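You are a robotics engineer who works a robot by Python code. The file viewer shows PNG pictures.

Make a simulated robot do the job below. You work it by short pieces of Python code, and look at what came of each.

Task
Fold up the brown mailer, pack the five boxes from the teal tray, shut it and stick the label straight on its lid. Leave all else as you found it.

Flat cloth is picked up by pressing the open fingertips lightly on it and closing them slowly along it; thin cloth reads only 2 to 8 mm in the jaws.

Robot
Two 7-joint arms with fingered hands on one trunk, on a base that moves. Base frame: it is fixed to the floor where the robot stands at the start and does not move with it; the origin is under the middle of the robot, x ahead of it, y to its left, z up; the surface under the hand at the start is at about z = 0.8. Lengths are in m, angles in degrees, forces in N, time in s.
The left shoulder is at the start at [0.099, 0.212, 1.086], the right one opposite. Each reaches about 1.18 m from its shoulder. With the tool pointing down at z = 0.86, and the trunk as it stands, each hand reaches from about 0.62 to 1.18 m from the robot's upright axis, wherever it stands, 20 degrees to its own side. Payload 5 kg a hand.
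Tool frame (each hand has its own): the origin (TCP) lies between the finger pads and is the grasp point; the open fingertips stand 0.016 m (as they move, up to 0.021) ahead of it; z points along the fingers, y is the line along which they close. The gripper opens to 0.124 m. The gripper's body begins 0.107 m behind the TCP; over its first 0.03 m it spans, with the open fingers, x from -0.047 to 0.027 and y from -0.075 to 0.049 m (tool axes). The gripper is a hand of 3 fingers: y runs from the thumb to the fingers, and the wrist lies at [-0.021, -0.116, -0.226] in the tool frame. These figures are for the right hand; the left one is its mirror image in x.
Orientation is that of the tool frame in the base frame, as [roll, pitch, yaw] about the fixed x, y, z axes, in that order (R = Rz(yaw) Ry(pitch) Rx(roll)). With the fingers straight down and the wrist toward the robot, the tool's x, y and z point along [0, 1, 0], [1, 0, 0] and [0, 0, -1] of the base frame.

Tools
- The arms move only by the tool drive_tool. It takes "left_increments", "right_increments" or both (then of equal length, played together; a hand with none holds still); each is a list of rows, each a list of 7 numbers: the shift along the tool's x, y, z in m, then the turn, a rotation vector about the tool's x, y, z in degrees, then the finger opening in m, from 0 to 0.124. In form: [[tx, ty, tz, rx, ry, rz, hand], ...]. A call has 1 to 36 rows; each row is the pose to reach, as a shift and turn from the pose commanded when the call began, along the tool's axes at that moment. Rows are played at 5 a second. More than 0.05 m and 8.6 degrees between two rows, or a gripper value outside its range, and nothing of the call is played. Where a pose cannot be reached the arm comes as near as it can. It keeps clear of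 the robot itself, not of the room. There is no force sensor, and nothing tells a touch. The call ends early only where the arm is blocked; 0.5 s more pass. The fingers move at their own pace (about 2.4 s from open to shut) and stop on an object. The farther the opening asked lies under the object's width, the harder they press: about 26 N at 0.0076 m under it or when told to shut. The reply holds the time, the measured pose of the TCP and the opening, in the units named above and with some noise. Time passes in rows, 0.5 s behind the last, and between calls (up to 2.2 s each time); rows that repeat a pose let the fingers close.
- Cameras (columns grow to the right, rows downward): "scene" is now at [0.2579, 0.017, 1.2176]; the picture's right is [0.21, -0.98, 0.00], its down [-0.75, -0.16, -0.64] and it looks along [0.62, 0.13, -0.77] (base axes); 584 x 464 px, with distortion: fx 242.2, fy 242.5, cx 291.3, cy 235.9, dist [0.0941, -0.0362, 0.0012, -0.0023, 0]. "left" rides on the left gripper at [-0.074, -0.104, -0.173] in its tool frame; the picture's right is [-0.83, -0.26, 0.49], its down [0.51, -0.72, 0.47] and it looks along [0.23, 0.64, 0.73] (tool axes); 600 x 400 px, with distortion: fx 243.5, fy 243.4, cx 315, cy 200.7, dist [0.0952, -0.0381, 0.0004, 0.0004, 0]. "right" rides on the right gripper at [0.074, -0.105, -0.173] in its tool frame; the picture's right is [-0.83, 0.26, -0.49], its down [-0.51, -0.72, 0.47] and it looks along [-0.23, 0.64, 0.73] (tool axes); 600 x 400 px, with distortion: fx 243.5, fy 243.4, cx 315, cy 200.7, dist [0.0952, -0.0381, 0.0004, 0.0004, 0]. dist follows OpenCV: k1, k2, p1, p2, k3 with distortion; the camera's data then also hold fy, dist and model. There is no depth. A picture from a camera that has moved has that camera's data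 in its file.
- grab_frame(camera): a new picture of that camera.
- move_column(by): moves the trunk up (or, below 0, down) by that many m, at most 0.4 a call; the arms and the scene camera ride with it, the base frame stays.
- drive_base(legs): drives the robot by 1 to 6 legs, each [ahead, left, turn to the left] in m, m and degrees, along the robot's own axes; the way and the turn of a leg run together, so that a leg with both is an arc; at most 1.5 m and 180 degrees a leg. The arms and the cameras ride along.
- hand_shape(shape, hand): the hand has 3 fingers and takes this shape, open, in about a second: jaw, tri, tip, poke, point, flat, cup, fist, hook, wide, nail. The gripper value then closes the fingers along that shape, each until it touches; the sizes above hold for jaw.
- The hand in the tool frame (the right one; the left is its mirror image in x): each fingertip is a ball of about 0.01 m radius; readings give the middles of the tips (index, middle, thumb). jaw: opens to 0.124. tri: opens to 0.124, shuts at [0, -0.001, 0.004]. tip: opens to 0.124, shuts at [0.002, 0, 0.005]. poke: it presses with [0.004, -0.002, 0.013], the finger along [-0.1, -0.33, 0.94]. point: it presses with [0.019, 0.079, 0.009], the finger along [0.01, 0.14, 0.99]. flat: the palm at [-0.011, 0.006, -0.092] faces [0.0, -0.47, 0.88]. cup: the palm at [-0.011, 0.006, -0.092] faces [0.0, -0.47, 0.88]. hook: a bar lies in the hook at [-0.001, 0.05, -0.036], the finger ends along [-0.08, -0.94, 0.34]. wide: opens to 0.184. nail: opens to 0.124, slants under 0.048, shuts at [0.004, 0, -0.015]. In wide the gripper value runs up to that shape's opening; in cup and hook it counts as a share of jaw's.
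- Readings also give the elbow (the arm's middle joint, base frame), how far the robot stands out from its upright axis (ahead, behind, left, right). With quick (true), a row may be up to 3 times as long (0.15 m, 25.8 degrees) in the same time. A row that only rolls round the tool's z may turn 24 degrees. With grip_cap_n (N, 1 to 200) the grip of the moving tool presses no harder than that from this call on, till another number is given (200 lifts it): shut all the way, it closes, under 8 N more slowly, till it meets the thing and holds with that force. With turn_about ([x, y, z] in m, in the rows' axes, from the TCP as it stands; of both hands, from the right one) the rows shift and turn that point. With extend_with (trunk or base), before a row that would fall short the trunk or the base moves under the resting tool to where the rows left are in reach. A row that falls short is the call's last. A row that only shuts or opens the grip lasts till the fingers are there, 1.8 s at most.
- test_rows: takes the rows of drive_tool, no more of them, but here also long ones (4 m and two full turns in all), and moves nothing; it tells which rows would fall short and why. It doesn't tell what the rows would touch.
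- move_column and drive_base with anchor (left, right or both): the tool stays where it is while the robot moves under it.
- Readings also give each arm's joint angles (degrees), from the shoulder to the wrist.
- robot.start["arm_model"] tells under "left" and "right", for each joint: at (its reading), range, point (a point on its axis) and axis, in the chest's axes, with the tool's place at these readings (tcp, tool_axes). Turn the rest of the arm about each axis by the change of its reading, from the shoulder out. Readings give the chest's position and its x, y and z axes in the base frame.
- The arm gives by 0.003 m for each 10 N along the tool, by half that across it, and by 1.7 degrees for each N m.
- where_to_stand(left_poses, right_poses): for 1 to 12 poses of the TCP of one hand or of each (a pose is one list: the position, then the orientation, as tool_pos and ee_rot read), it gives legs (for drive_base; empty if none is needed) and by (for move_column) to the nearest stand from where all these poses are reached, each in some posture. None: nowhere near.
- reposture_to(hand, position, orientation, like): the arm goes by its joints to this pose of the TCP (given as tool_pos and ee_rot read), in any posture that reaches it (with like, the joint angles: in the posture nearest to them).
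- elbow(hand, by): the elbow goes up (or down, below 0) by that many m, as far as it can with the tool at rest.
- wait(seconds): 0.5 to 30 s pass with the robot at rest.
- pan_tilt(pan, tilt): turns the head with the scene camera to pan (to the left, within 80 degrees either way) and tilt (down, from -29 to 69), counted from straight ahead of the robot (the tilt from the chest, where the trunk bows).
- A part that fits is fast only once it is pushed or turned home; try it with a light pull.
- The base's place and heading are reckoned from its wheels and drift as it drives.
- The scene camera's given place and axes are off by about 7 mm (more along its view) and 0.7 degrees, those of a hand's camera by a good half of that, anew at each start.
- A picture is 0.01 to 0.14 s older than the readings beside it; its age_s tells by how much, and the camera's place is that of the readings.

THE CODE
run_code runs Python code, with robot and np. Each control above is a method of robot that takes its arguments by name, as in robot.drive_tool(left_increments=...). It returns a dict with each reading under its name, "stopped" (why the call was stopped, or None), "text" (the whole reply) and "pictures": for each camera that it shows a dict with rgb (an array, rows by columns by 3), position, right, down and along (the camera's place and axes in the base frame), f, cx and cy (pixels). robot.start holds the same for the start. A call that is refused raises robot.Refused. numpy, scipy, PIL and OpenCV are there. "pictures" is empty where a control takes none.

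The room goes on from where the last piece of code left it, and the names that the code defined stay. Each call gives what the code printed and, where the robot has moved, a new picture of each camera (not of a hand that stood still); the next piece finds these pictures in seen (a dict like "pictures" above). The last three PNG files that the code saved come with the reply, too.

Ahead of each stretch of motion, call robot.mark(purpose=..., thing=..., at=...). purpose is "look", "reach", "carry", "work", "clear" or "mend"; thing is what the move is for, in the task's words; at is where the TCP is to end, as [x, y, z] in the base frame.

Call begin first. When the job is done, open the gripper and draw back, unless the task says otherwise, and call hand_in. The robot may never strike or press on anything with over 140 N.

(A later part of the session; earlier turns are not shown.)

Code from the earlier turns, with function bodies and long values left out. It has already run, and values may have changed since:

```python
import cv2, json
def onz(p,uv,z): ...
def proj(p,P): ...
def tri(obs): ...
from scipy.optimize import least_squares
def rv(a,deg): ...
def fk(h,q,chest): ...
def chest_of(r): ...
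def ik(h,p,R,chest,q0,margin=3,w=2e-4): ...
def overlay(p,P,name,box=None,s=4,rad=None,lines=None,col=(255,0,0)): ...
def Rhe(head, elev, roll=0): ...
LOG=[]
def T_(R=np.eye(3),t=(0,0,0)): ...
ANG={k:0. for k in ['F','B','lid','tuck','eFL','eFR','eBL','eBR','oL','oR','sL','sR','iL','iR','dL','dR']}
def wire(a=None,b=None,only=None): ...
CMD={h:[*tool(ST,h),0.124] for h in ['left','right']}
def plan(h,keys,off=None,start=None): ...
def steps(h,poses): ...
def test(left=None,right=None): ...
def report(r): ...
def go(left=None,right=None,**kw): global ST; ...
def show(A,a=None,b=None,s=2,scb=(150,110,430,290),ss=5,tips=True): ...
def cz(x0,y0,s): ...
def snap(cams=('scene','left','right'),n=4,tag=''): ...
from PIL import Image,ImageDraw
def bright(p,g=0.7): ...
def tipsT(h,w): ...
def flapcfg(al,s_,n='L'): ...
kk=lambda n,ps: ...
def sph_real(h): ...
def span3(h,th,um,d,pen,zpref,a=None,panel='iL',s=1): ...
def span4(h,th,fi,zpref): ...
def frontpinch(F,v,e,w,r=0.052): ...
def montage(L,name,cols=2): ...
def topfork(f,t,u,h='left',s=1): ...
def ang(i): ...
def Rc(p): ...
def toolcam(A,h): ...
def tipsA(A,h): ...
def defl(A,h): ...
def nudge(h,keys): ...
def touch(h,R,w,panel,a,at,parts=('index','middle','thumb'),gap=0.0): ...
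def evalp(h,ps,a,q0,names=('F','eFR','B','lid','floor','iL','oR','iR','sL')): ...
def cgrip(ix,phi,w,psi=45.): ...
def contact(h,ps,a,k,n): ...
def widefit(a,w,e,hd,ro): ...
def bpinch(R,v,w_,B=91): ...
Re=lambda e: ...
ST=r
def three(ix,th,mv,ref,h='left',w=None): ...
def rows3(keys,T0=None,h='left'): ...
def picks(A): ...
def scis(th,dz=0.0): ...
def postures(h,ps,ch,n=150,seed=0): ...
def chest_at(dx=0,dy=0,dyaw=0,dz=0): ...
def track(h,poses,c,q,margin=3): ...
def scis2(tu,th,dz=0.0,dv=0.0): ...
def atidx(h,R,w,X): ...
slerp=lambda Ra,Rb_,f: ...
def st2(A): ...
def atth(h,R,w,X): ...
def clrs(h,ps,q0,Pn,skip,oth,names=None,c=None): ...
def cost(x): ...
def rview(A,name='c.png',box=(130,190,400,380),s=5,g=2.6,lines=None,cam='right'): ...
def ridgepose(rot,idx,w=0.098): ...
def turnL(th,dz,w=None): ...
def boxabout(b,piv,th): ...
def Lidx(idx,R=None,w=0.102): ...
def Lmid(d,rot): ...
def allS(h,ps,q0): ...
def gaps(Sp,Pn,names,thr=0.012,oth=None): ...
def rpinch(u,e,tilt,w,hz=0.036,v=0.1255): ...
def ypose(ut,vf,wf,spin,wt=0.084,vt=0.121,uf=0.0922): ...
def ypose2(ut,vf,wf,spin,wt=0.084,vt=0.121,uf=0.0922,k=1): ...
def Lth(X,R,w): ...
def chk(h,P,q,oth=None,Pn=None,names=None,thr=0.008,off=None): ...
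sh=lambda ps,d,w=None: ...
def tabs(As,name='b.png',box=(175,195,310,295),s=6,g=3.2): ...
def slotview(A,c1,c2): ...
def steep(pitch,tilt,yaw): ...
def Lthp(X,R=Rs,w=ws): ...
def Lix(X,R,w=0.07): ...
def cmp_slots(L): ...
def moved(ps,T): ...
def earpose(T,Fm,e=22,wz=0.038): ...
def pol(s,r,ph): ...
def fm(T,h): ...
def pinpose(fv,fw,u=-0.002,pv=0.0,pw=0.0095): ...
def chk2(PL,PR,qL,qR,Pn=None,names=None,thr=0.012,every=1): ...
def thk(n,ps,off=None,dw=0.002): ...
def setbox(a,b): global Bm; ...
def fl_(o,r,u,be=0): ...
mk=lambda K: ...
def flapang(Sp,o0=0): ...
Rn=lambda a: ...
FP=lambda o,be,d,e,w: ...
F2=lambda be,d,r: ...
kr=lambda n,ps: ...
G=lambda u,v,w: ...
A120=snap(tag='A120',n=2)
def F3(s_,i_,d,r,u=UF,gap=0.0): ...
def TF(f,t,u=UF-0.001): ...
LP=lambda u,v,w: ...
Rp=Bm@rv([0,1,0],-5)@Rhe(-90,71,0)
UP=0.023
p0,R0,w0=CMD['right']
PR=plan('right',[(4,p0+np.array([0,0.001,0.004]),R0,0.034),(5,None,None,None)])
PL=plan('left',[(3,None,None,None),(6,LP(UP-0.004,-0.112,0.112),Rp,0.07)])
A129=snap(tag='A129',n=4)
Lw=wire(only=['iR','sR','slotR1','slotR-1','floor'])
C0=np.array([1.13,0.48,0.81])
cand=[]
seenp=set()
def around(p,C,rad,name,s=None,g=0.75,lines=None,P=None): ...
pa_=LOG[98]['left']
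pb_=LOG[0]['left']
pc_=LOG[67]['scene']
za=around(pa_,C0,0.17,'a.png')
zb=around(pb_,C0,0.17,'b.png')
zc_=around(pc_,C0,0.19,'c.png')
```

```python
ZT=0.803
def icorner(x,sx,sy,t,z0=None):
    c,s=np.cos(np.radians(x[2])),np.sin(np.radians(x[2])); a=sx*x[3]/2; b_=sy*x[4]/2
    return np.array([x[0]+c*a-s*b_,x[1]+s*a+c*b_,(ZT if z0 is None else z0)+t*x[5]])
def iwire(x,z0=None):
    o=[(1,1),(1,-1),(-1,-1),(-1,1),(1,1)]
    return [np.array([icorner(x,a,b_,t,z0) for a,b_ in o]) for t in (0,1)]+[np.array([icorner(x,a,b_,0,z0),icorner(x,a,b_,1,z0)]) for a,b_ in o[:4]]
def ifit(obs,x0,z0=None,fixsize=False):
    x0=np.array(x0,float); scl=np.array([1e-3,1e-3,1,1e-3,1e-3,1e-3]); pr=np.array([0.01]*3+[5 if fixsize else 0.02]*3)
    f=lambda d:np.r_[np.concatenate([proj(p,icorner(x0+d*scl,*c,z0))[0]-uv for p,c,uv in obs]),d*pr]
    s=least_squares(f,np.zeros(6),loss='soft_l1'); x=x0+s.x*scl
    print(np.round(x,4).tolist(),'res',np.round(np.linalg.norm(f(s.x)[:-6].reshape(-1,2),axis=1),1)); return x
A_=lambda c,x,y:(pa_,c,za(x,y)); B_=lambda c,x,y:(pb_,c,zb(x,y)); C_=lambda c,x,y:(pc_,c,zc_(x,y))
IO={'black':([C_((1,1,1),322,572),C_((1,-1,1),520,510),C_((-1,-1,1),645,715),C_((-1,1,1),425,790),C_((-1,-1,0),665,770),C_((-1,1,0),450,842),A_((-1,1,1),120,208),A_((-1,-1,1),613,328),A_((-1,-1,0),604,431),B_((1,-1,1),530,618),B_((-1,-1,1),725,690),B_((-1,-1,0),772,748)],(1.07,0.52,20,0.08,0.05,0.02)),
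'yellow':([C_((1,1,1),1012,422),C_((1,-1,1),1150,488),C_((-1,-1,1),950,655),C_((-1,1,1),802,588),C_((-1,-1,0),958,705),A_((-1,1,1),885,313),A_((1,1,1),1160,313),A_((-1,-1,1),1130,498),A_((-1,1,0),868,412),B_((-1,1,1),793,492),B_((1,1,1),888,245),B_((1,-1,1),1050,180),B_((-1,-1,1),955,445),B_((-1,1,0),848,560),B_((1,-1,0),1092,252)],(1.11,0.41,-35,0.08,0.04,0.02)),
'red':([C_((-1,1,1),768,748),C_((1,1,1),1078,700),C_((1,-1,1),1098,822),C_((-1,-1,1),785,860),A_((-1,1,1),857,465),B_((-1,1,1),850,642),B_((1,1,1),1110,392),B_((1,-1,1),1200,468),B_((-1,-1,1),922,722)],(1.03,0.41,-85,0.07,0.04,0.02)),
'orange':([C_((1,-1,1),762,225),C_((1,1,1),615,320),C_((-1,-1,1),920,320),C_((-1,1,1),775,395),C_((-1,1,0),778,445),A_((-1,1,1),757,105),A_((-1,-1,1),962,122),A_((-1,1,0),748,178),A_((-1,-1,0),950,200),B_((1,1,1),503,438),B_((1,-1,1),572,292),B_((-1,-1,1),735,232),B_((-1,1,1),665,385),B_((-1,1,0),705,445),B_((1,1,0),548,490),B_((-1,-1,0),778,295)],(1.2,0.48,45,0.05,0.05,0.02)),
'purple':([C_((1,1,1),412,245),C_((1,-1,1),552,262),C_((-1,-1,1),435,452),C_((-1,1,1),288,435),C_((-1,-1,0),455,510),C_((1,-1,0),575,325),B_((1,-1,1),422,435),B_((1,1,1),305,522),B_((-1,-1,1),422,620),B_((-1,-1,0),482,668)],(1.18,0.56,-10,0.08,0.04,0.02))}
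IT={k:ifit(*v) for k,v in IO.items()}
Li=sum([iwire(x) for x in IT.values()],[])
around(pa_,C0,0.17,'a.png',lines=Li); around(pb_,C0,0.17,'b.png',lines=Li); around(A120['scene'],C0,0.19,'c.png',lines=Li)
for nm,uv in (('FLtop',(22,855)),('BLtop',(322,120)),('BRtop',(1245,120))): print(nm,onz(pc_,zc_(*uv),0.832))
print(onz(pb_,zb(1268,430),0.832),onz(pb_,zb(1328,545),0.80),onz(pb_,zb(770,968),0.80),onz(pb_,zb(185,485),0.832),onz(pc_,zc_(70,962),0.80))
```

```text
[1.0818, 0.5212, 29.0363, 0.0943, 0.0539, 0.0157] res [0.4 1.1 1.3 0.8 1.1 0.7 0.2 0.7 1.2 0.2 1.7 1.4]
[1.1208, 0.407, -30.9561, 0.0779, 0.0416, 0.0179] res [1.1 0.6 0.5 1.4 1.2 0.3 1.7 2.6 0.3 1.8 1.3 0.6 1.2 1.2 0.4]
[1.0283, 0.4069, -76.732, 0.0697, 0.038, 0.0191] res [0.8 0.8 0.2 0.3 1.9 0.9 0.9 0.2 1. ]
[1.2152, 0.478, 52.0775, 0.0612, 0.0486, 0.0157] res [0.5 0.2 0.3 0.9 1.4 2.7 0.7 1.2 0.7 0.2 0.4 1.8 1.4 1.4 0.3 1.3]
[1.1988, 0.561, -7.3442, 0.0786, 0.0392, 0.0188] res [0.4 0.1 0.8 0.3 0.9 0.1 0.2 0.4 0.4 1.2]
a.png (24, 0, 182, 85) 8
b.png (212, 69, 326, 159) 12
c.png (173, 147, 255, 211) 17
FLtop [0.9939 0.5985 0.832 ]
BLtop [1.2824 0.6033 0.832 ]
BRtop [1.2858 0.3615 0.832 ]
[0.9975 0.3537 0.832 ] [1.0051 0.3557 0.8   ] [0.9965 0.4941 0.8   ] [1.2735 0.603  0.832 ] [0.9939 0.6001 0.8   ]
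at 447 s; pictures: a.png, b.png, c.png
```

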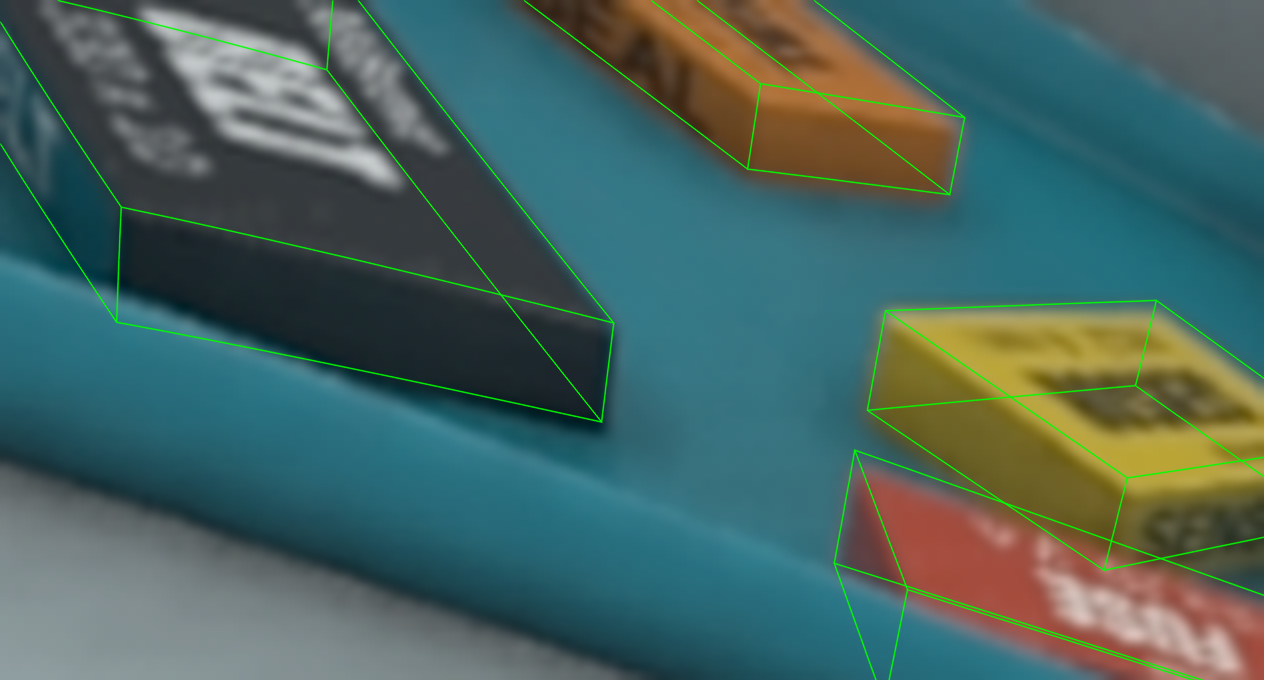

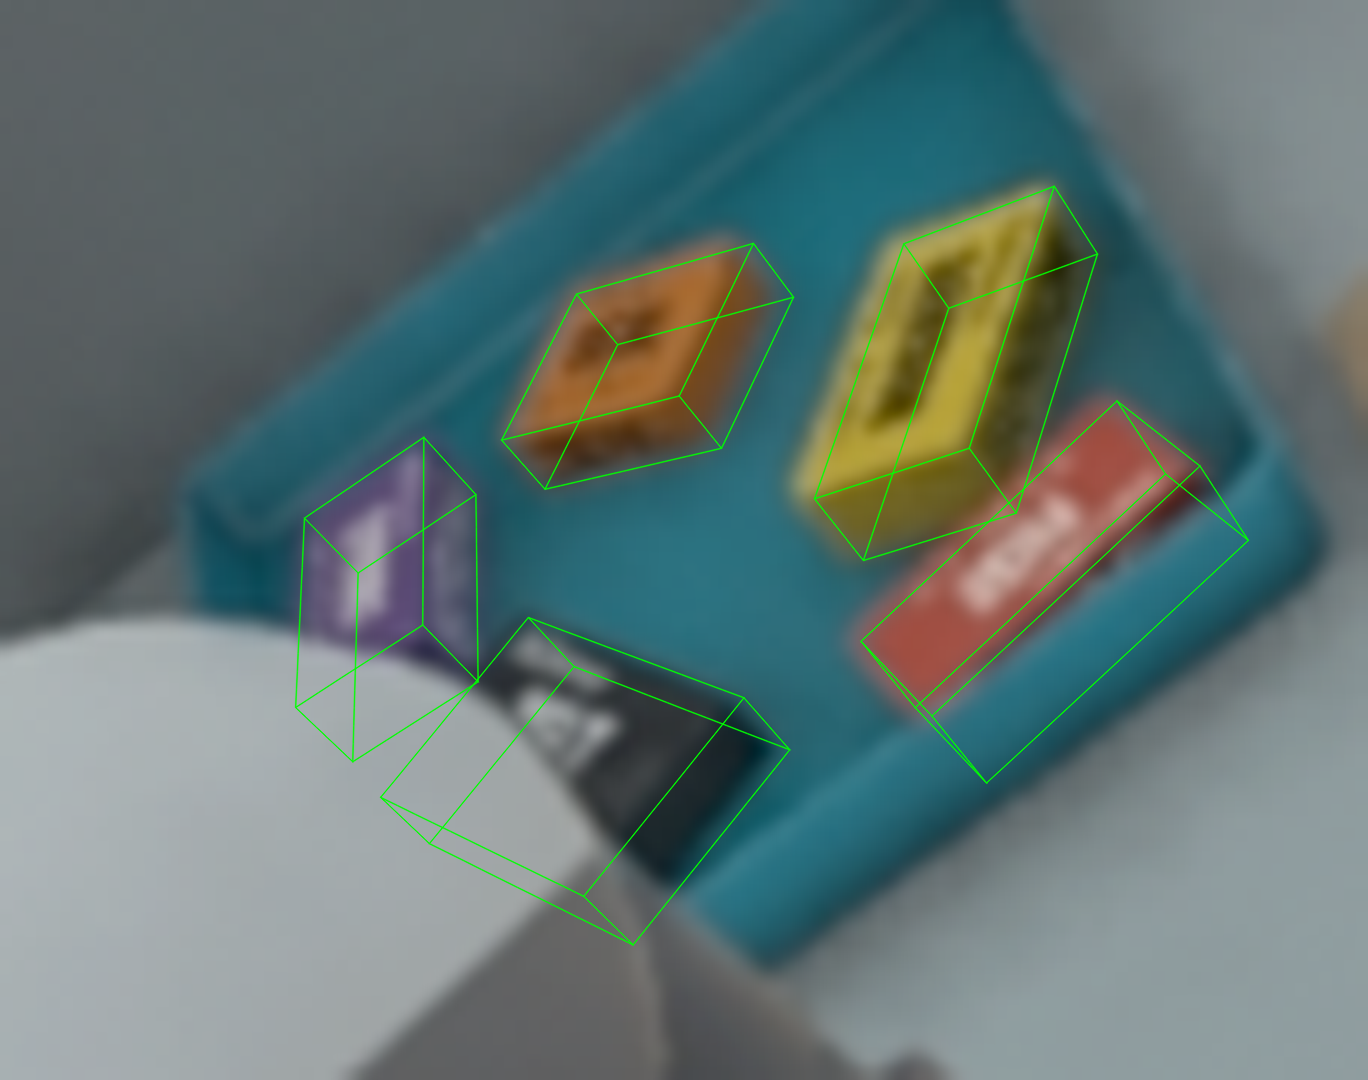

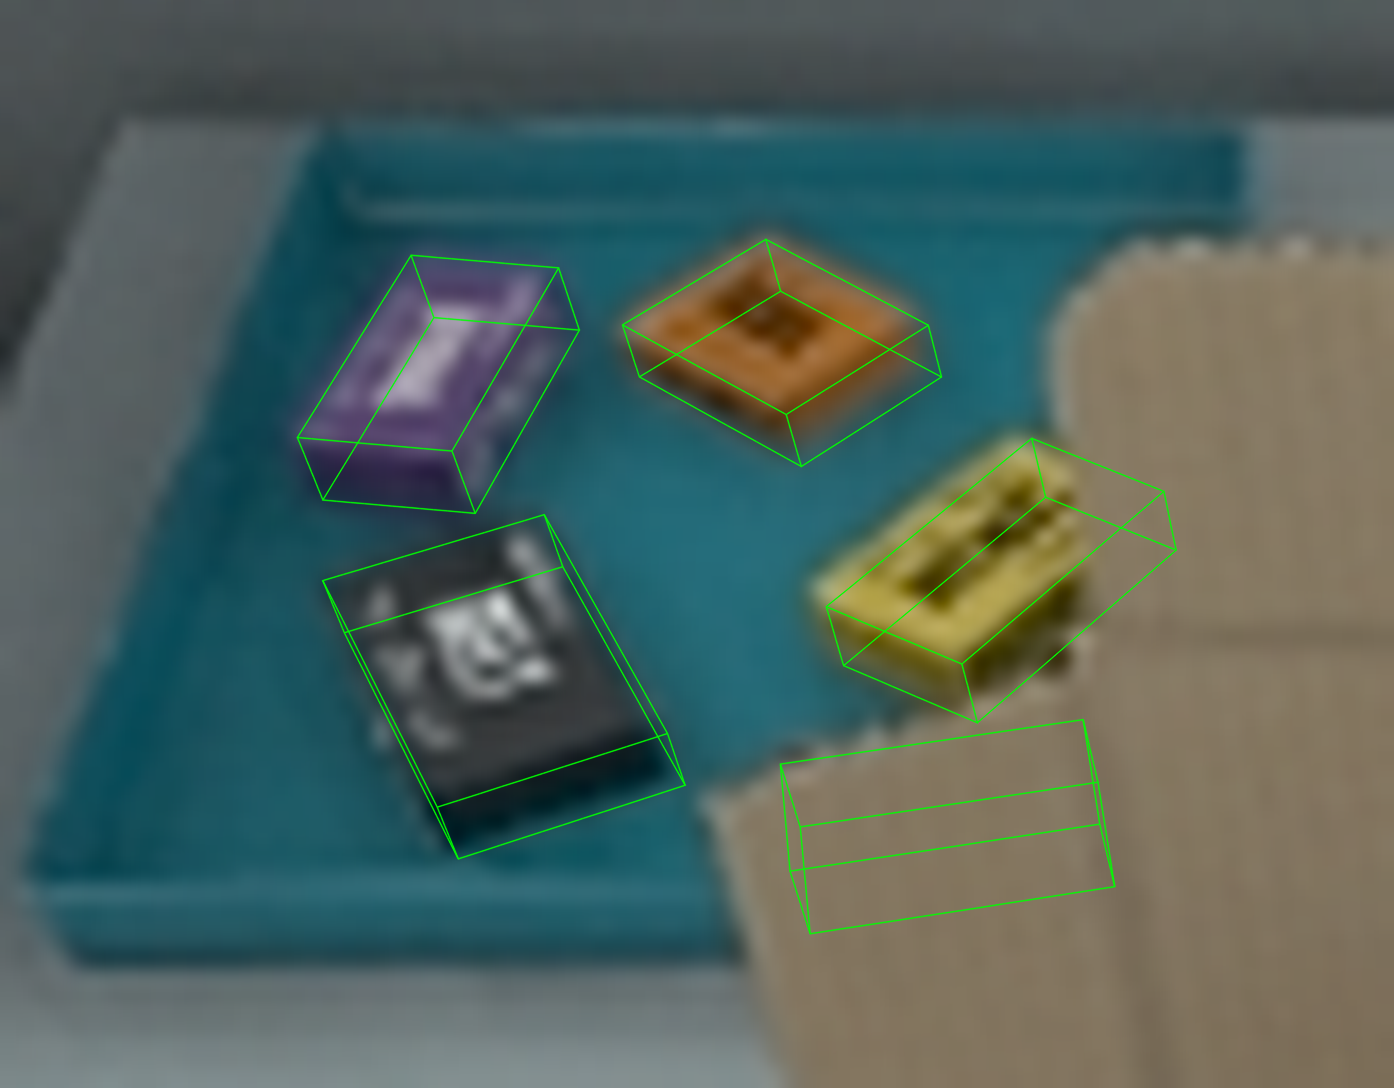

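```python
print([l for l in ST['text'].split('\n') if l.startswith(('trunk','robot x','stands','chest','head'))])
D0=np.array([1.2,-0.19,0.9]); cand=[]
for i,A in enumerate(LOG):
    for c in ('scene','left','right'):
        if c in A:
            p=A[c]; uv=proj(p,D0)[0]; H,W=p['rgb'].shape[:2]
            if 12<uv[0]<W-12 and 12<uv[1]<H-12:
                x,y=int(uv[0]),int(uv[1]); d=np.linalg.norm(D0-p['position']); r=int(0.08*243/d)
                im=p['rgb'][max(0,y-r):y+r,max(0,x-r):x+r].astype(float); g=im.mean(-1); blk=((g<38)&(np.ptp(im,axis=-1)<12)).mean(); wh=(g>135).mean()
                cand.append((round(float(d),2),i,A['tag'],c,np.round(p['position'],2).tolist(),round(float(blk),2),round(float(wh),2)))
cand.sort(); seenp=set(); sel=[]
for c in cand:
    k=(c[3],tuple(np.round(np.array(c[4])/0.06).astype(int)))
    if c[5]>0.06 and c[6]>0.05 and k not in seenp: seenp.add(k); sel.append(c); print(c)
tiles=[]
for c in sel[:20]:
    p=LOG[c[1]][c[3]]; uv=proj(p,D0)[0]; r=int(0.13*243/c[0]); im=np.array(Image.fromarray(bright(p)['rgb']).crop((int(uv[0])-r,int(uv[1])-r,int(uv[0])+r,int(uv[1])+r)).resize((300,300),Image.LANCZOS)).copy(); cv2.putText(im,'%d %s'%(c[1],c[3]),(5,20),0,0.7,(255,0,0),2); tiles.append(im)
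while len(tiles)%5: tiles.append(np.zeros((300,300,3),np.uint8))
Image.fromarray(np.concatenate([np.concatenate(tiles[i:i+5],1) for i in range(0,len(tiles),5)])).save('a.png')
```

```text
['trunk travel left (down, up): [-0.497, 0.067]', 'robot x, y, heading: [0.1011, 0.1593, 0.2]', 'stands out: [0.705, 0.26, 0.594, 0.652]', 'chest position: [0.1348, 0.1617, 1.3158]', 'chest axes: [[0.9398, -0.0001, -0.3417], [0.0001, 1.0, 0.0], [0.3417, 0.0, 0.9398]]', 'head pan, tilt: [0.0, 50.4]']
(0.57, 47, 'eased', 'right', [0.66, -0.01, 0.96], 0.2, 0.1)
(0.59, 51, 'back wall up 3', 'right', [0.63, -0.03, 0.94], 0.2, 0.06)
(0.64, 112, 'A109', 'right', [0.57, -0.09, 0.97], 0.15, 0.31)
(0.68, 0, 'start', 'right', [0.58, -0.0, 1.12], 0.2, 0.23)
(1.06, 19, 'after step', 'scene', [0.32, 0.16, 1.38], 0.27, 0.2)
(1.13, 67, 'trunk up', 'scene', [0.29, 0.16, 1.46], 0.26, 0.25)
(1.14, 1, 'stand', 'scene', [0.22, 0.16, 1.38], 0.22, 0.26)
at 447 s; pictures: a.png
```

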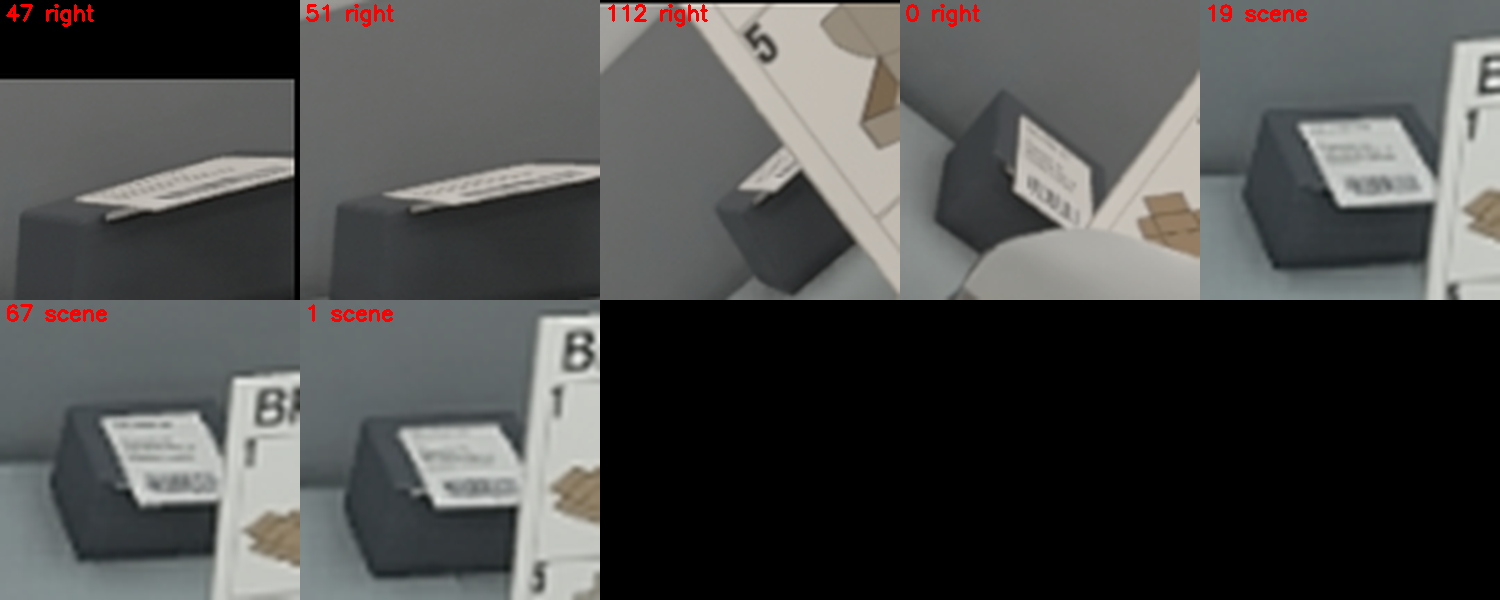

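```python
qa=LOG[47]['right']; qb=LOG[0]['right']; qc=LOG[67]['scene']; qd=LOG[51]['right']
ya=around(qd,D0+[0.02,0,0],0.13,'a.png'); yb=around(qb,D0+[0.02,0,0],0.12,'b.png'); yc=around(qc,D0+[0.02,0,-0.01],0.14,'c.png')
```

```text
a.png (470, 21, 572, 101) 13
b.png (358, 63, 440, 127) 17
c.png (344, 125, 402, 171) 24
at 447 s; pictures: a.png, b.png, c.png
```

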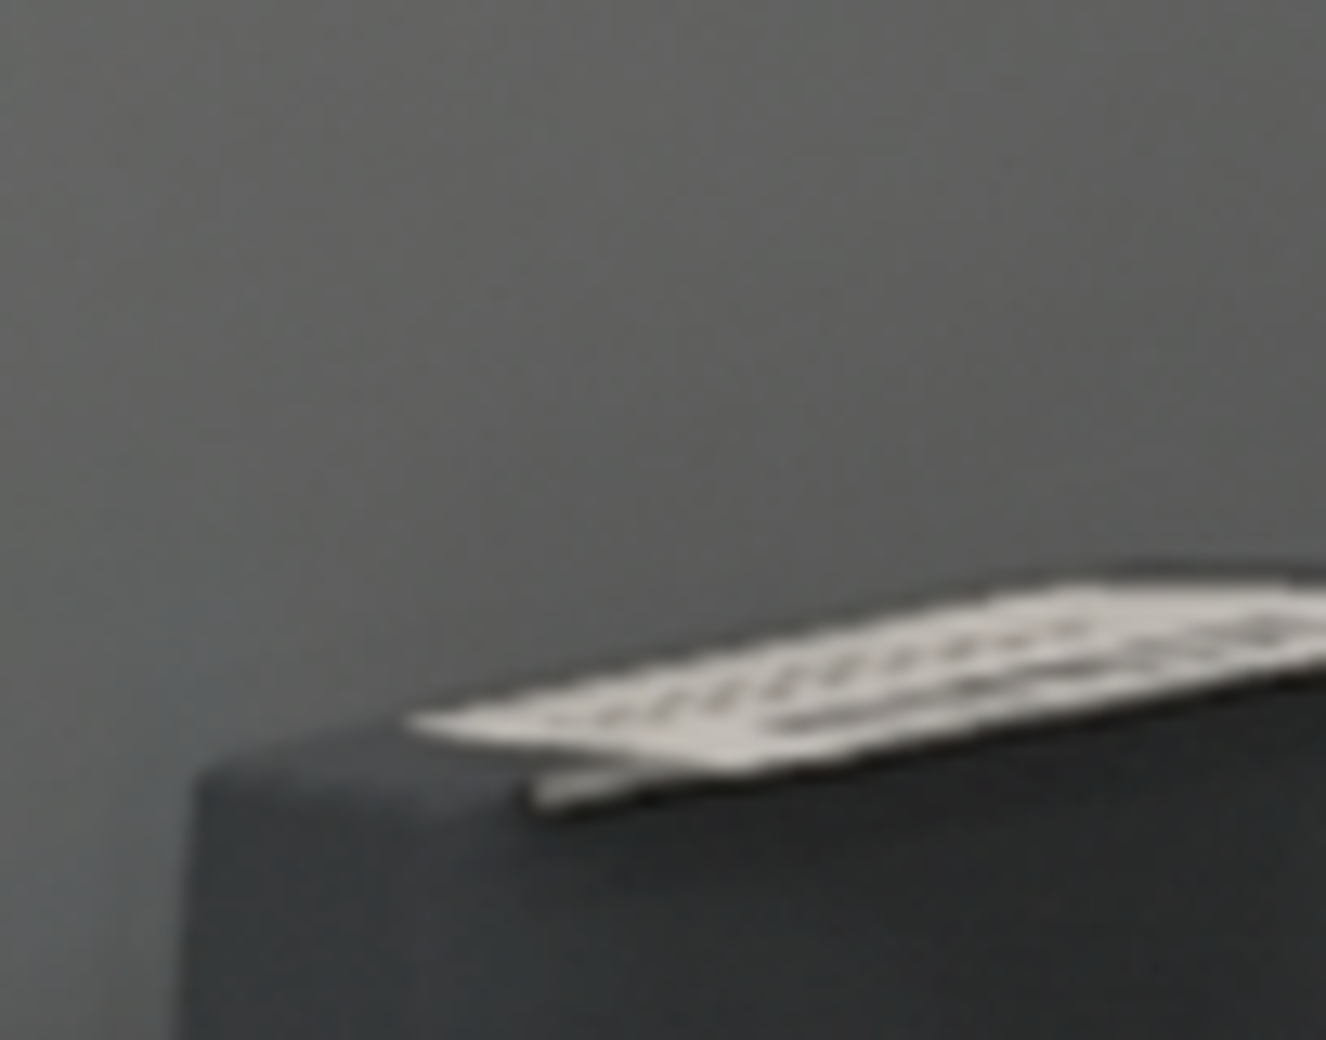

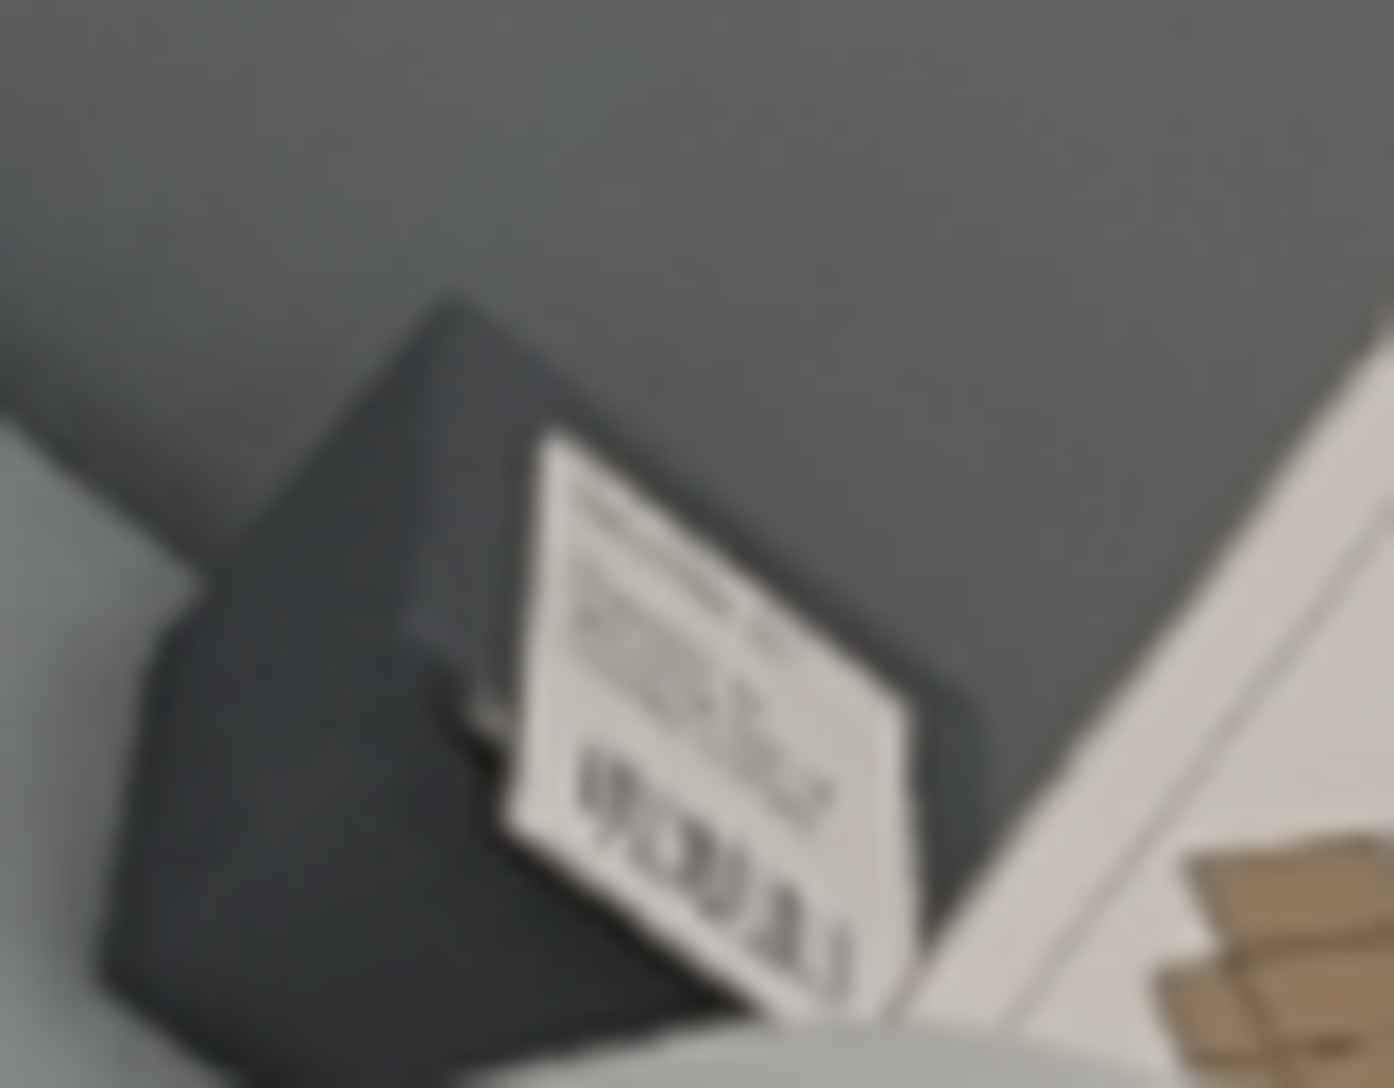

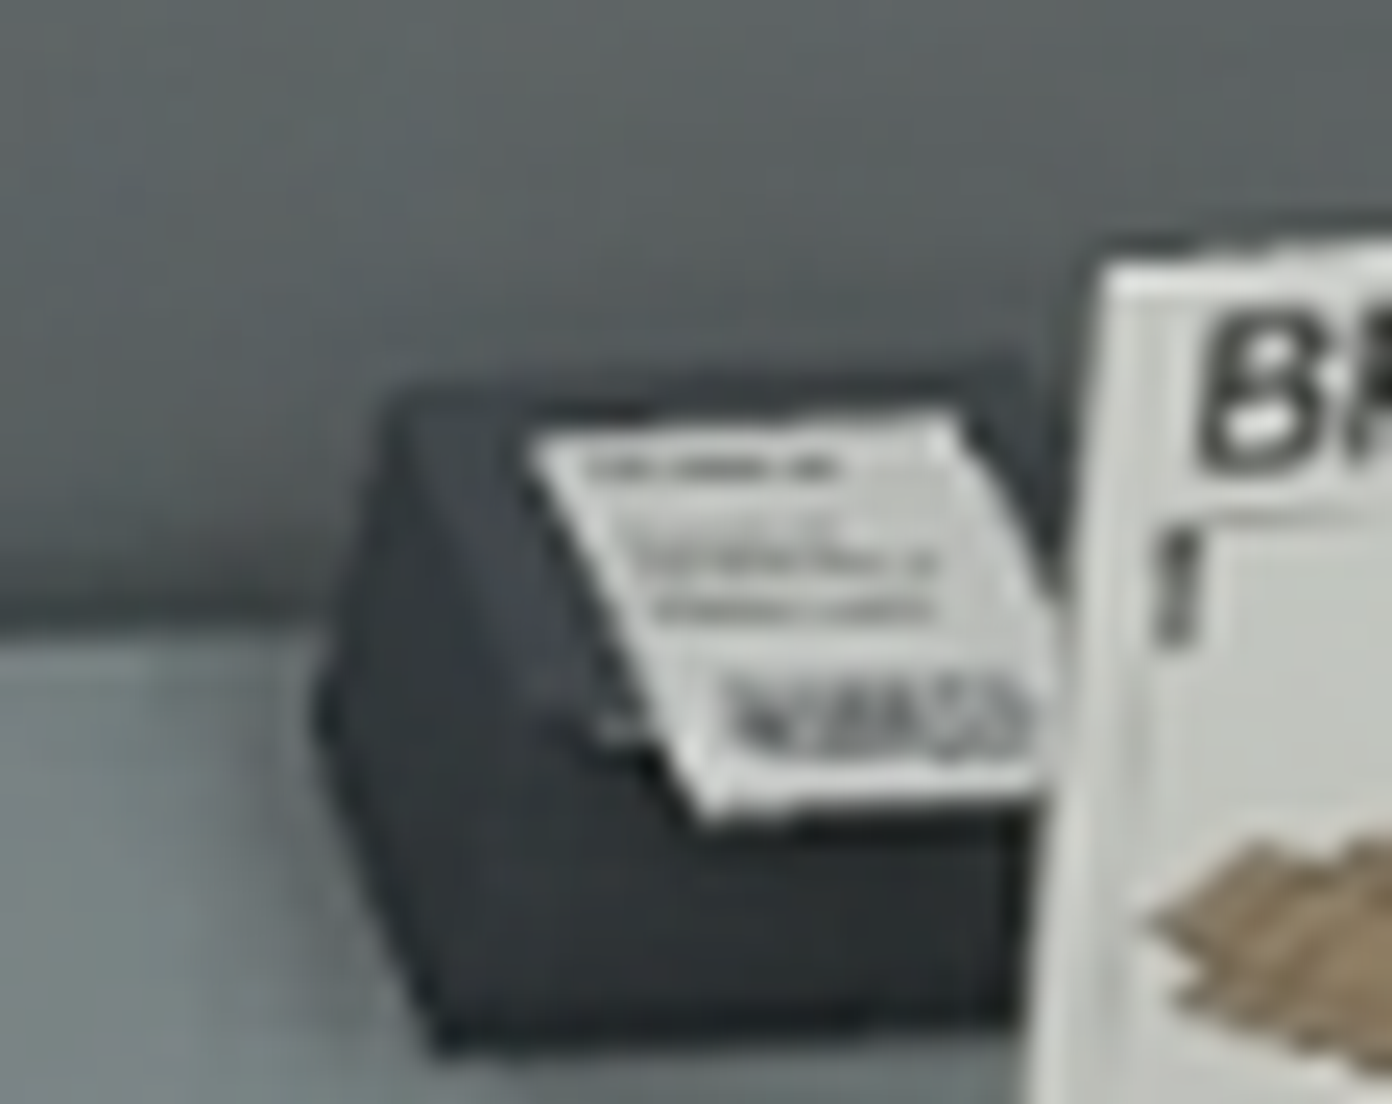

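```python
pts={'far-left':[(qd,ya(402,720)),(qb,yb(548,420)),(qc,yc(525,440))],'near-left':[(qd,ya(728,775)),(qb,yb(503,828)),(qc,yc(702,825))],'far-right':[(qd,ya(1090,582)),(qb,yb(912,703)),(qc,yc(950,412))],
'disp top far-left':[(qd,ya(198,770)),(qb,yb(448,285)),(qc,yc(388,390))],'disp top near-left':[(qd,ya(425,812)),(qb,yb(402,628)),(qc,yc(525,715))],'disp bot near-left':[(qb,yb(95,975)),(qc,yc(435,1058))],'bar left':[(qd,ya(535,795)),(qb,yb(475,712)),(qc,yc(600,730))]}
for k,v in pts.items():
    X,r=tri(v); print(k,X.round(4),(r*1e3).round(1))
print(onz(qc,yc(435,1058),0.8),onz(qc,yc(312,725),0.8),onz(qc,yc(1020,1030),0.8))
```

```text
far-left [ 1.2868 -0.1746  0.8776] [4.  2.1 1.9]
near-left [ 1.1682 -0.1809  0.8755] [2.9 2.7 0.4]
far-right [ 1.2941 -0.2544  0.8763] [5.6 2.8 2.9]
disp top far-left [ 1.3106 -0.154   0.8746] [4.  2.7 1.3]
disp top near-left [ 1.205  -0.1594  0.8736] [3.6 2.5 1.2]
disp bot near-left [ 1.205  -0.1578  0.8038] [0.7 0.7]
bar left [ 1.1999 -0.1719  0.8733] [1.6 1.3 1.8]
[ 1.2107 -0.1603  0.8   ] [ 1.3194 -0.1559  0.8   ] [ 1.2156 -0.2687  0.8   ]
at 447 s; pictures: none, as the robot has not moved
```

```python
IT={'black':np.array([1.084,0.523,29,0.094,0.053,0.016]),'yellow':np.array([1.123,0.409,-31,0.078,0.041,0.018]),'red':np.array([1.031,0.408,-77,0.070,0.037,0.018]),'orange':np.array([1.217,0.479,52,0.060,0.048,0.015]),'purple':np.array([1.200,0.562,-7,0.078,0.039,0.019])}
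Vd=lambda h:Rhe(h,90,0)
print(Vd(0).round(2))
PS={'black':([1.084,0.523,0.819],-61),'yellow59':([1.123,0.409,0.819],59),'yellow-31':([1.123,0.409,0.819],-31),'yellow-121':([1.123,0.409,0.819],-121),'red13':([1.05,0.42,0.819],13),'red-77':([1.05,0.42,0.819],-77),'orange':([1.217,0.479,0.819],-38),'orange52':([1.217,0.479,0.819],52),'purple':([1.2,0.562,0.819],-7),'pl0':([0.709,0.205,0.819],0),'pl0hi':([0.709,0.205,0.92],0),'pl0L':([0.709,0.27,0.84],0),'pl-90':([0.728,0.155,0.819],-90),'via':([0.80,0.48,0.92],-40)}
c0_=chest_of(ST); q0=np.array([40,50,-40,90,20,-40,30.])
for dx,dz in ((0.08,0),(0.12,0),(0.15,0),(0.12,-0.08)):
    print('---',dx,dz); ch=(c0_[0]+[dx,0,dz],c0_[1])
    for k,(P,h) in PS.items():
        best=None
        for qq in (q0,np.array([70,45,-70,100,110,-45,-60.])):
            q,e,ea=ik('left',np.array(P),Vd(h),ch,qq)
            if best is None or e+ea*0.002<best[1]+best[2]*0.002-1e-4: best=(q,e,ea)
        q,e,ea=best; print(k,q.round().astype(int),round(e*1e3),round(ea),fk('left',q,ch)[2][3].round(2))
```

```text
[[ 0.  1.  0.]
 [ 1.  0.  0.]
 [ 0.  0. -1.]]
--- 0.08 0
black [ 77  28 -35  38  79 -72 -71] 0 0 [0.61 0.58 1.1 ]
yellow59 [ 73  14 -42  53   4 -87  81] 0 0 [0.63 0.47 1.05]
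yellow-31 [ 72  25 -40  54  58 -57 -22] 0 0 [0.6  0.56 1.06]
yellow-121 [  92   11  -62    9   92  -81 -128] 12 17 [0.69 0.43 1.18]
red13 [ 62  32 -43  81  23 -70  45] 0 0 [0.53 0.61 1.02]
red-77 [ 74  27 -41  48  83 -77 -74] 0 0 [0.6  0.57 1.08]
orange [ 90  14 -47   9  83 -44 -61] 7 9 [0.68 0.46 1.17]
orange52 [ 90   5 -44   9   8 -55  68] 2 3 [0.69 0.39 1.17]
purple [ 86  17 -26  15  46 -45 -25] 0 0 [0.67 0.5  1.15]
pl0 [ 43  34 -56 128   6 -92  62] 0 0 [0.41 0.62 0.94]
pl0hi [  54   35  -57  135   16 -103   66] 0 0 [0.48 0.62 0.98]
pl0L [ 40  41 -49 132  11 -89  60] 0 0 [0.39 0.67 0.96]
pl-90 [ 56  35 -56 110  70 -69 -35] 0 0 [0.49 0.63 0.99]
via [ 46  67 -35 115  71 -56  -4] 0 0 [0.35 0.81 1.14]
--- 0.12 0
black [ 69  33 -31  52  76 -74 -65] 0 0 [0.6  0.62 1.06]
yellow59 [ 70  19 -46  64   7 -92  85] 0 0 [0.64 0.51 1.03]
yellow-31 [ 68  31 -41  65  58 -57 -16] 0 0 [0.61 0.6  1.04]
yellow-121 [  92   11  -60    9   91  -89 -128] 7 10 [0.73 0.43 1.18]
red13 [ 58  35 -42  88  22 -72  48] 0 0 [0.55 0.63 1.01]
red-77 [ 69  32 -41  60  84 -76 -68] 0 0 [0.61 0.61 1.06]
orange [ 90  15 -45   9  82 -54 -61] 0 1 [0.72 0.47 1.17]
orange52 [ 79  13 -40  37   6 -72  69] 0 0 [0.69 0.46 1.09]
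purple [ 75  27 -34  42  48 -52  -9] 0 0 [0.65 0.57 1.08]
pl0 [ 38  34 -55 132   2 -94  62] 0 0 [0.42 0.62 0.92]
pl0hi [  54   36  -61  139   15 -105   70] 0 0 [0.52 0.63 0.99]
pl0L [ 37  43 -50 136   8 -91  61] 0 0 [0.4  0.68 0.96]
pl-90 [ 55  38 -58 115  68 -67 -31] 0 0 [0.52 0.64 1.  ]
via [ 40  72 -32 121  71 -53  -1] 0 0 [0.36 0.82 1.16]
--- 0.15 0
black [ 65  37 -34  61  80 -72 -61] 0 0 [0.6  0.65 1.05]
yellow59 [ 68  22 -46  71   8 -95  87] 0 0 [0.65 0.53 1.02]
yellow-31 [ 65  34 -42  72  57 -57 -12] 0 0 [0.61 0.62 1.04]
yellow-121 [  92   11  -61    9   93  -94 -127] 3 4 [0.76 0.44 1.17]
red13 [ 55  37 -42  93  22 -74  50] 0 0 [0.56 0.64 1.  ]
red-77 [ 65  35 -39  68  83 -76 -65] 0 0 [0.61 0.63 1.04]
orange [ 78  23 -35  36  67 -59 -46] 0 0 [0.7  0.54 1.1 ]
orange52 [ 74  17 -38  49   5 -78  70] 0 0 [0.7  0.49 1.06]
purple [ 71  32 -36  52  48 -54  -3] 0 0 [0.65 0.61 1.07]
pl0 [ 36  35 -57 135   0 -95  63] 0 0 [0.44 0.62 0.92]
pl0hi [  84   41  -91  141   29 -100   95] 3 3 [0.65 0.66 1.14]
pl0L [ 35  44 -52 140   6 -92  64] 0 0 [0.42 0.69 0.97]
pl-90 [ 54  40 -60 119  66 -66 -28] 0 0 [0.54 0.66 1.  ]
via [ 35  76 -30 124  70 -49   1] 0 0 [0.37 0.83 1.19]
--- 0.12 -0.08
black [ 71  35 -31  59  77 -79 -58] 0 0 [0.61 0.64 1.  ]
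yellow59 [ 74  21 -45  70  10 -99  83] 0 0 [0.66 0.52 0.98]
yellow-31 [ 70  32 -39  71  57 -65 -12] 0 0 [0.61 0.61 0.98]
yellow-121 [  97   11  -61    9   92  -97 -125] 4 6 [0.74 0.44 1.14]
red13 [ 62  36 -39  93  25 -80  46] 0 0 [0.56 0.64 0.95]
red-77 [ 72  35 -40  66  84 -80 -62] 0 0 [0.61 0.63 1.  ]
orange [ 86  21 -35  31  66 -63 -46] 0 0 [0.7  0.53 1.07]
orange52 [ 83  18 -45  46  13 -80  70] 0 0 [0.7  0.5  1.04]
purple [ 78  31 -39  50  50 -58  -3] 0 0 [0.64 0.6  1.03]
pl0 [  52   37  -61  138   13 -103   70] 0 0 [0.5  0.63 0.9 ]
pl0hi [  92   41  -85  141   42 -102   93] 3 3 [0.64 0.66 1.11]
pl0L [ 67  50 -71 141  26 -95  79] 2 2 [0.52 0.72 1.01]
pl-90 [ 60  39 -56 120  72 -72 -25] 0 0 [0.54 0.65 0.94]
via [ 48  75 -32 124  77 -58   1] 0 0 [0.37 0.83 1.12]
at 447 s; pictures: none, as the robot has not moved
```

```python
ch=chest_of(ST); qL=np.array(ST['left_joint angles']); qR=np.array(ST['right_joint angles'])
pl,Rl,wl=CMD['left']; p0,R0,w0=CMD['right']
Rt=Rhe(-61,86,0)
PL=plan('left',[(7,np.array([0.69,0.27,0.935]),slerp(Rl,Rt,0.45),0.07),(9,np.array([0.70,0.51,0.935]),Rt,0.07)])
Rr_=Rhe(90,62,0)
PR=plan('right',[(2,p0+[0.001,0,0.012],R0,0.034),(5,p0+[0.0,-0.004,0.085],R0,0.034),(9,np.array([0.585,-0.045,0.945]),Rr_,0.05)])
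print(steps('left',PL),steps('right',PR))
chk2(PL,PR,qL,qR,thr=0.02,every=2); test(PL,PR)
```

```text
(np.float64(0.02992558558043693), np.float64(2.2022619614185657)) (np.float64(0.02406348899043942), np.float64(3.3572483800894304))
0 L [ 80  45 -79 106 102 -39 -49] 0.0 {'in*mi': 17, 'in*pa': 15} R [ 113   49 -132  111  -32   12   85] 0.0 {'in-floor': 18, 'in-F': 12, 'in-eFR': 16, 'in-oR': 19, 'in-sR': 19, 'in-iR': 12, 'mi-eFR': 16, 'mi-oR': 19, 'mi-iR': 12, 'th-floor': 19, 'th-eFR': 14, 'th-oR': 11, 'th-iR': 18, 'th-table': 11}
2 L [ 82  51 -80 111  99 -38 -42] 0.0 {'in*mi': 15} R [ 116   49 -133  113  -32   12   87] 0.0 {'in-F': 16, 'in-eFR': 16, 'in-oR': 19, 'in-sR': 17, 'in-iR': 12, 'mi-eFR': 16, 'mi-oR': 19, 'mi-sR': 19, 'mi-iR': 12, 'th-eFR': 14, 'th-oR': 12, 'th-iR': 19}
4 L [ 82  56 -80 115  97 -38 -37] 0.0 {} R [ 121   50 -136  115  -32   13   89] 0.0 {'in-eFR': 17, 'in-oR': 19, 'in-sR': 12, 'in-iR': 12, 'mi-eFR': 20, 'mi-sR': 14, 'mi-iR': 14, 'th-eFR': 16, 'th-oR': 13, 'th-sR': 13, 'th-iR': 20}
6 L [ 82  61 -80 116  97 -38 -35] 0.0 {} R [ 125   50 -137  117  -32   14   91] 0.0 {}
8 L [ 82  65 -79 117  98 -39 -35] 0.0 {} R [ 126   53 -137  118  -31   16   90] 0.0 {}
10 L [ 82  69 -79 116 100 -40 -37] 0.0 {} R [ 125   58 -135  118  -30   21   88] 0.0 {}
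12 L [ 82  74 -78 115 102 -41 -39] 0.0 {} R [ 123   64 -132  119  -26   27   84] 0.0 {}
14 L [ 82  77 -78 112 105 -43 -41] 0.0 {} R [ 120   71 -129  118  -22   35   78] 0.0 {}
15 L [ 82  78 -78 110 107 -44 -43] 0.0 {} R [ 118   74 -129  117  -19   40   75] 0.0 {}
left 16 rows, max step [0.03  2.202]
right 16 rows, max step [0.024 3.357]
every row is in reach
left fingertips at the last pose, as now bent (base frame): [[0.715, 0.468, 0.934], [0.736, 0.48, 0.934], [0.679, 0.55, 0.93]]
right fingertips at the last pose, as now bent (base frame): [[0.576, -0.019, 0.954], [0.601, -0.019, 0.954], [0.585, -0.067, 0.929]]
at 447 s; pictures: scene
```

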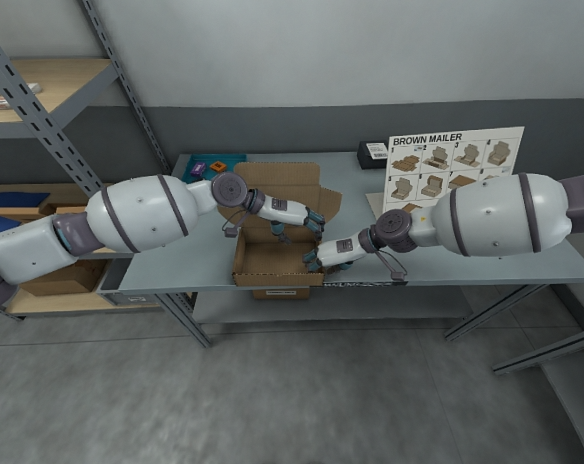

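```python
robot.mark(purpose='clear',thing='folded brown mailer; left hand on toward the teal tray',at=PL[-1][0].tolist())
go(PL,PR)
def baseT(r):
    x,y,h=r['robot x, y, heading']; return T_(rv([0,0,1],h+1e-9),(x,y,0))
def drive(legs,**kw):
    global ST
    T0=baseT(ST); r=robot.drive_base(legs=legs,**kw); ST=r; T=baseT(r)@np.linalg.inv(T0)
    if not kw.get('anchor'):
        for h in CMD: CMD[h]=moved(CMD[h],T)
    report(r); print(r['robot x, y, heading'],r['chest position']); return r
robot.mark(purpose='reach',thing='black BELT box in the teal tray',at=[1.084,0.523,0.819])
drive([[0.125,0,0]])
A130=snap(tag='A130',n=4); show(A130,scb=(150,140,420,360))
```

```text
left pos [0.7001 0.5116 0.9378] err mm [0.1 1.6 2.8] rot err [-0.4 -0.1  0.1] w 0.0687 jaw q [ 82.  78. -77. 110. 108. -44. -44.] elb [0.27 0.83 1.25]
right pos [ 0.5857 -0.046   0.946 ] err mm [ 0.7 -1.   1. ] rot err [ 0.5 -0.1 -0.3] w 0.0483 jaw q [ 114.   75. -124.  117.  -20.   40.   76.] elb [ 0.31 -0.5   1.3 ]
t 450.8 stopped None
["left joints allow a turn about the tool's z of: [160.0, -180.0]", "right joints allow a turn about the tool's z of: [40.0, -300.0]"]
left pos [0.8326 0.511  0.9361] err mm [ 0.5 -2.5  1.1] rot err [-0.3 -0.1  0. ] w 0.0687 jaw q [ 82.  78. -77. 110. 107. -44. -44.] elb [0.4  0.84 1.25]
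right pos [ 0.7162 -0.0454  0.9461] err mm [-0.9 -3.9  1.1] rot err [ 0.4  0.2 -0.3] w 0.0484 jaw q [ 114.   75. -124.  117.  -20.   40.   76.] elb [ 0.44 -0.51  1.3 ]
t 452.7 stopped None
[0.2332, 0.1628, 0.2] [0.2662, 0.1605, 1.3153]
at 453 s; pictures: scene, right, left, a.png, b.png, c.png
```

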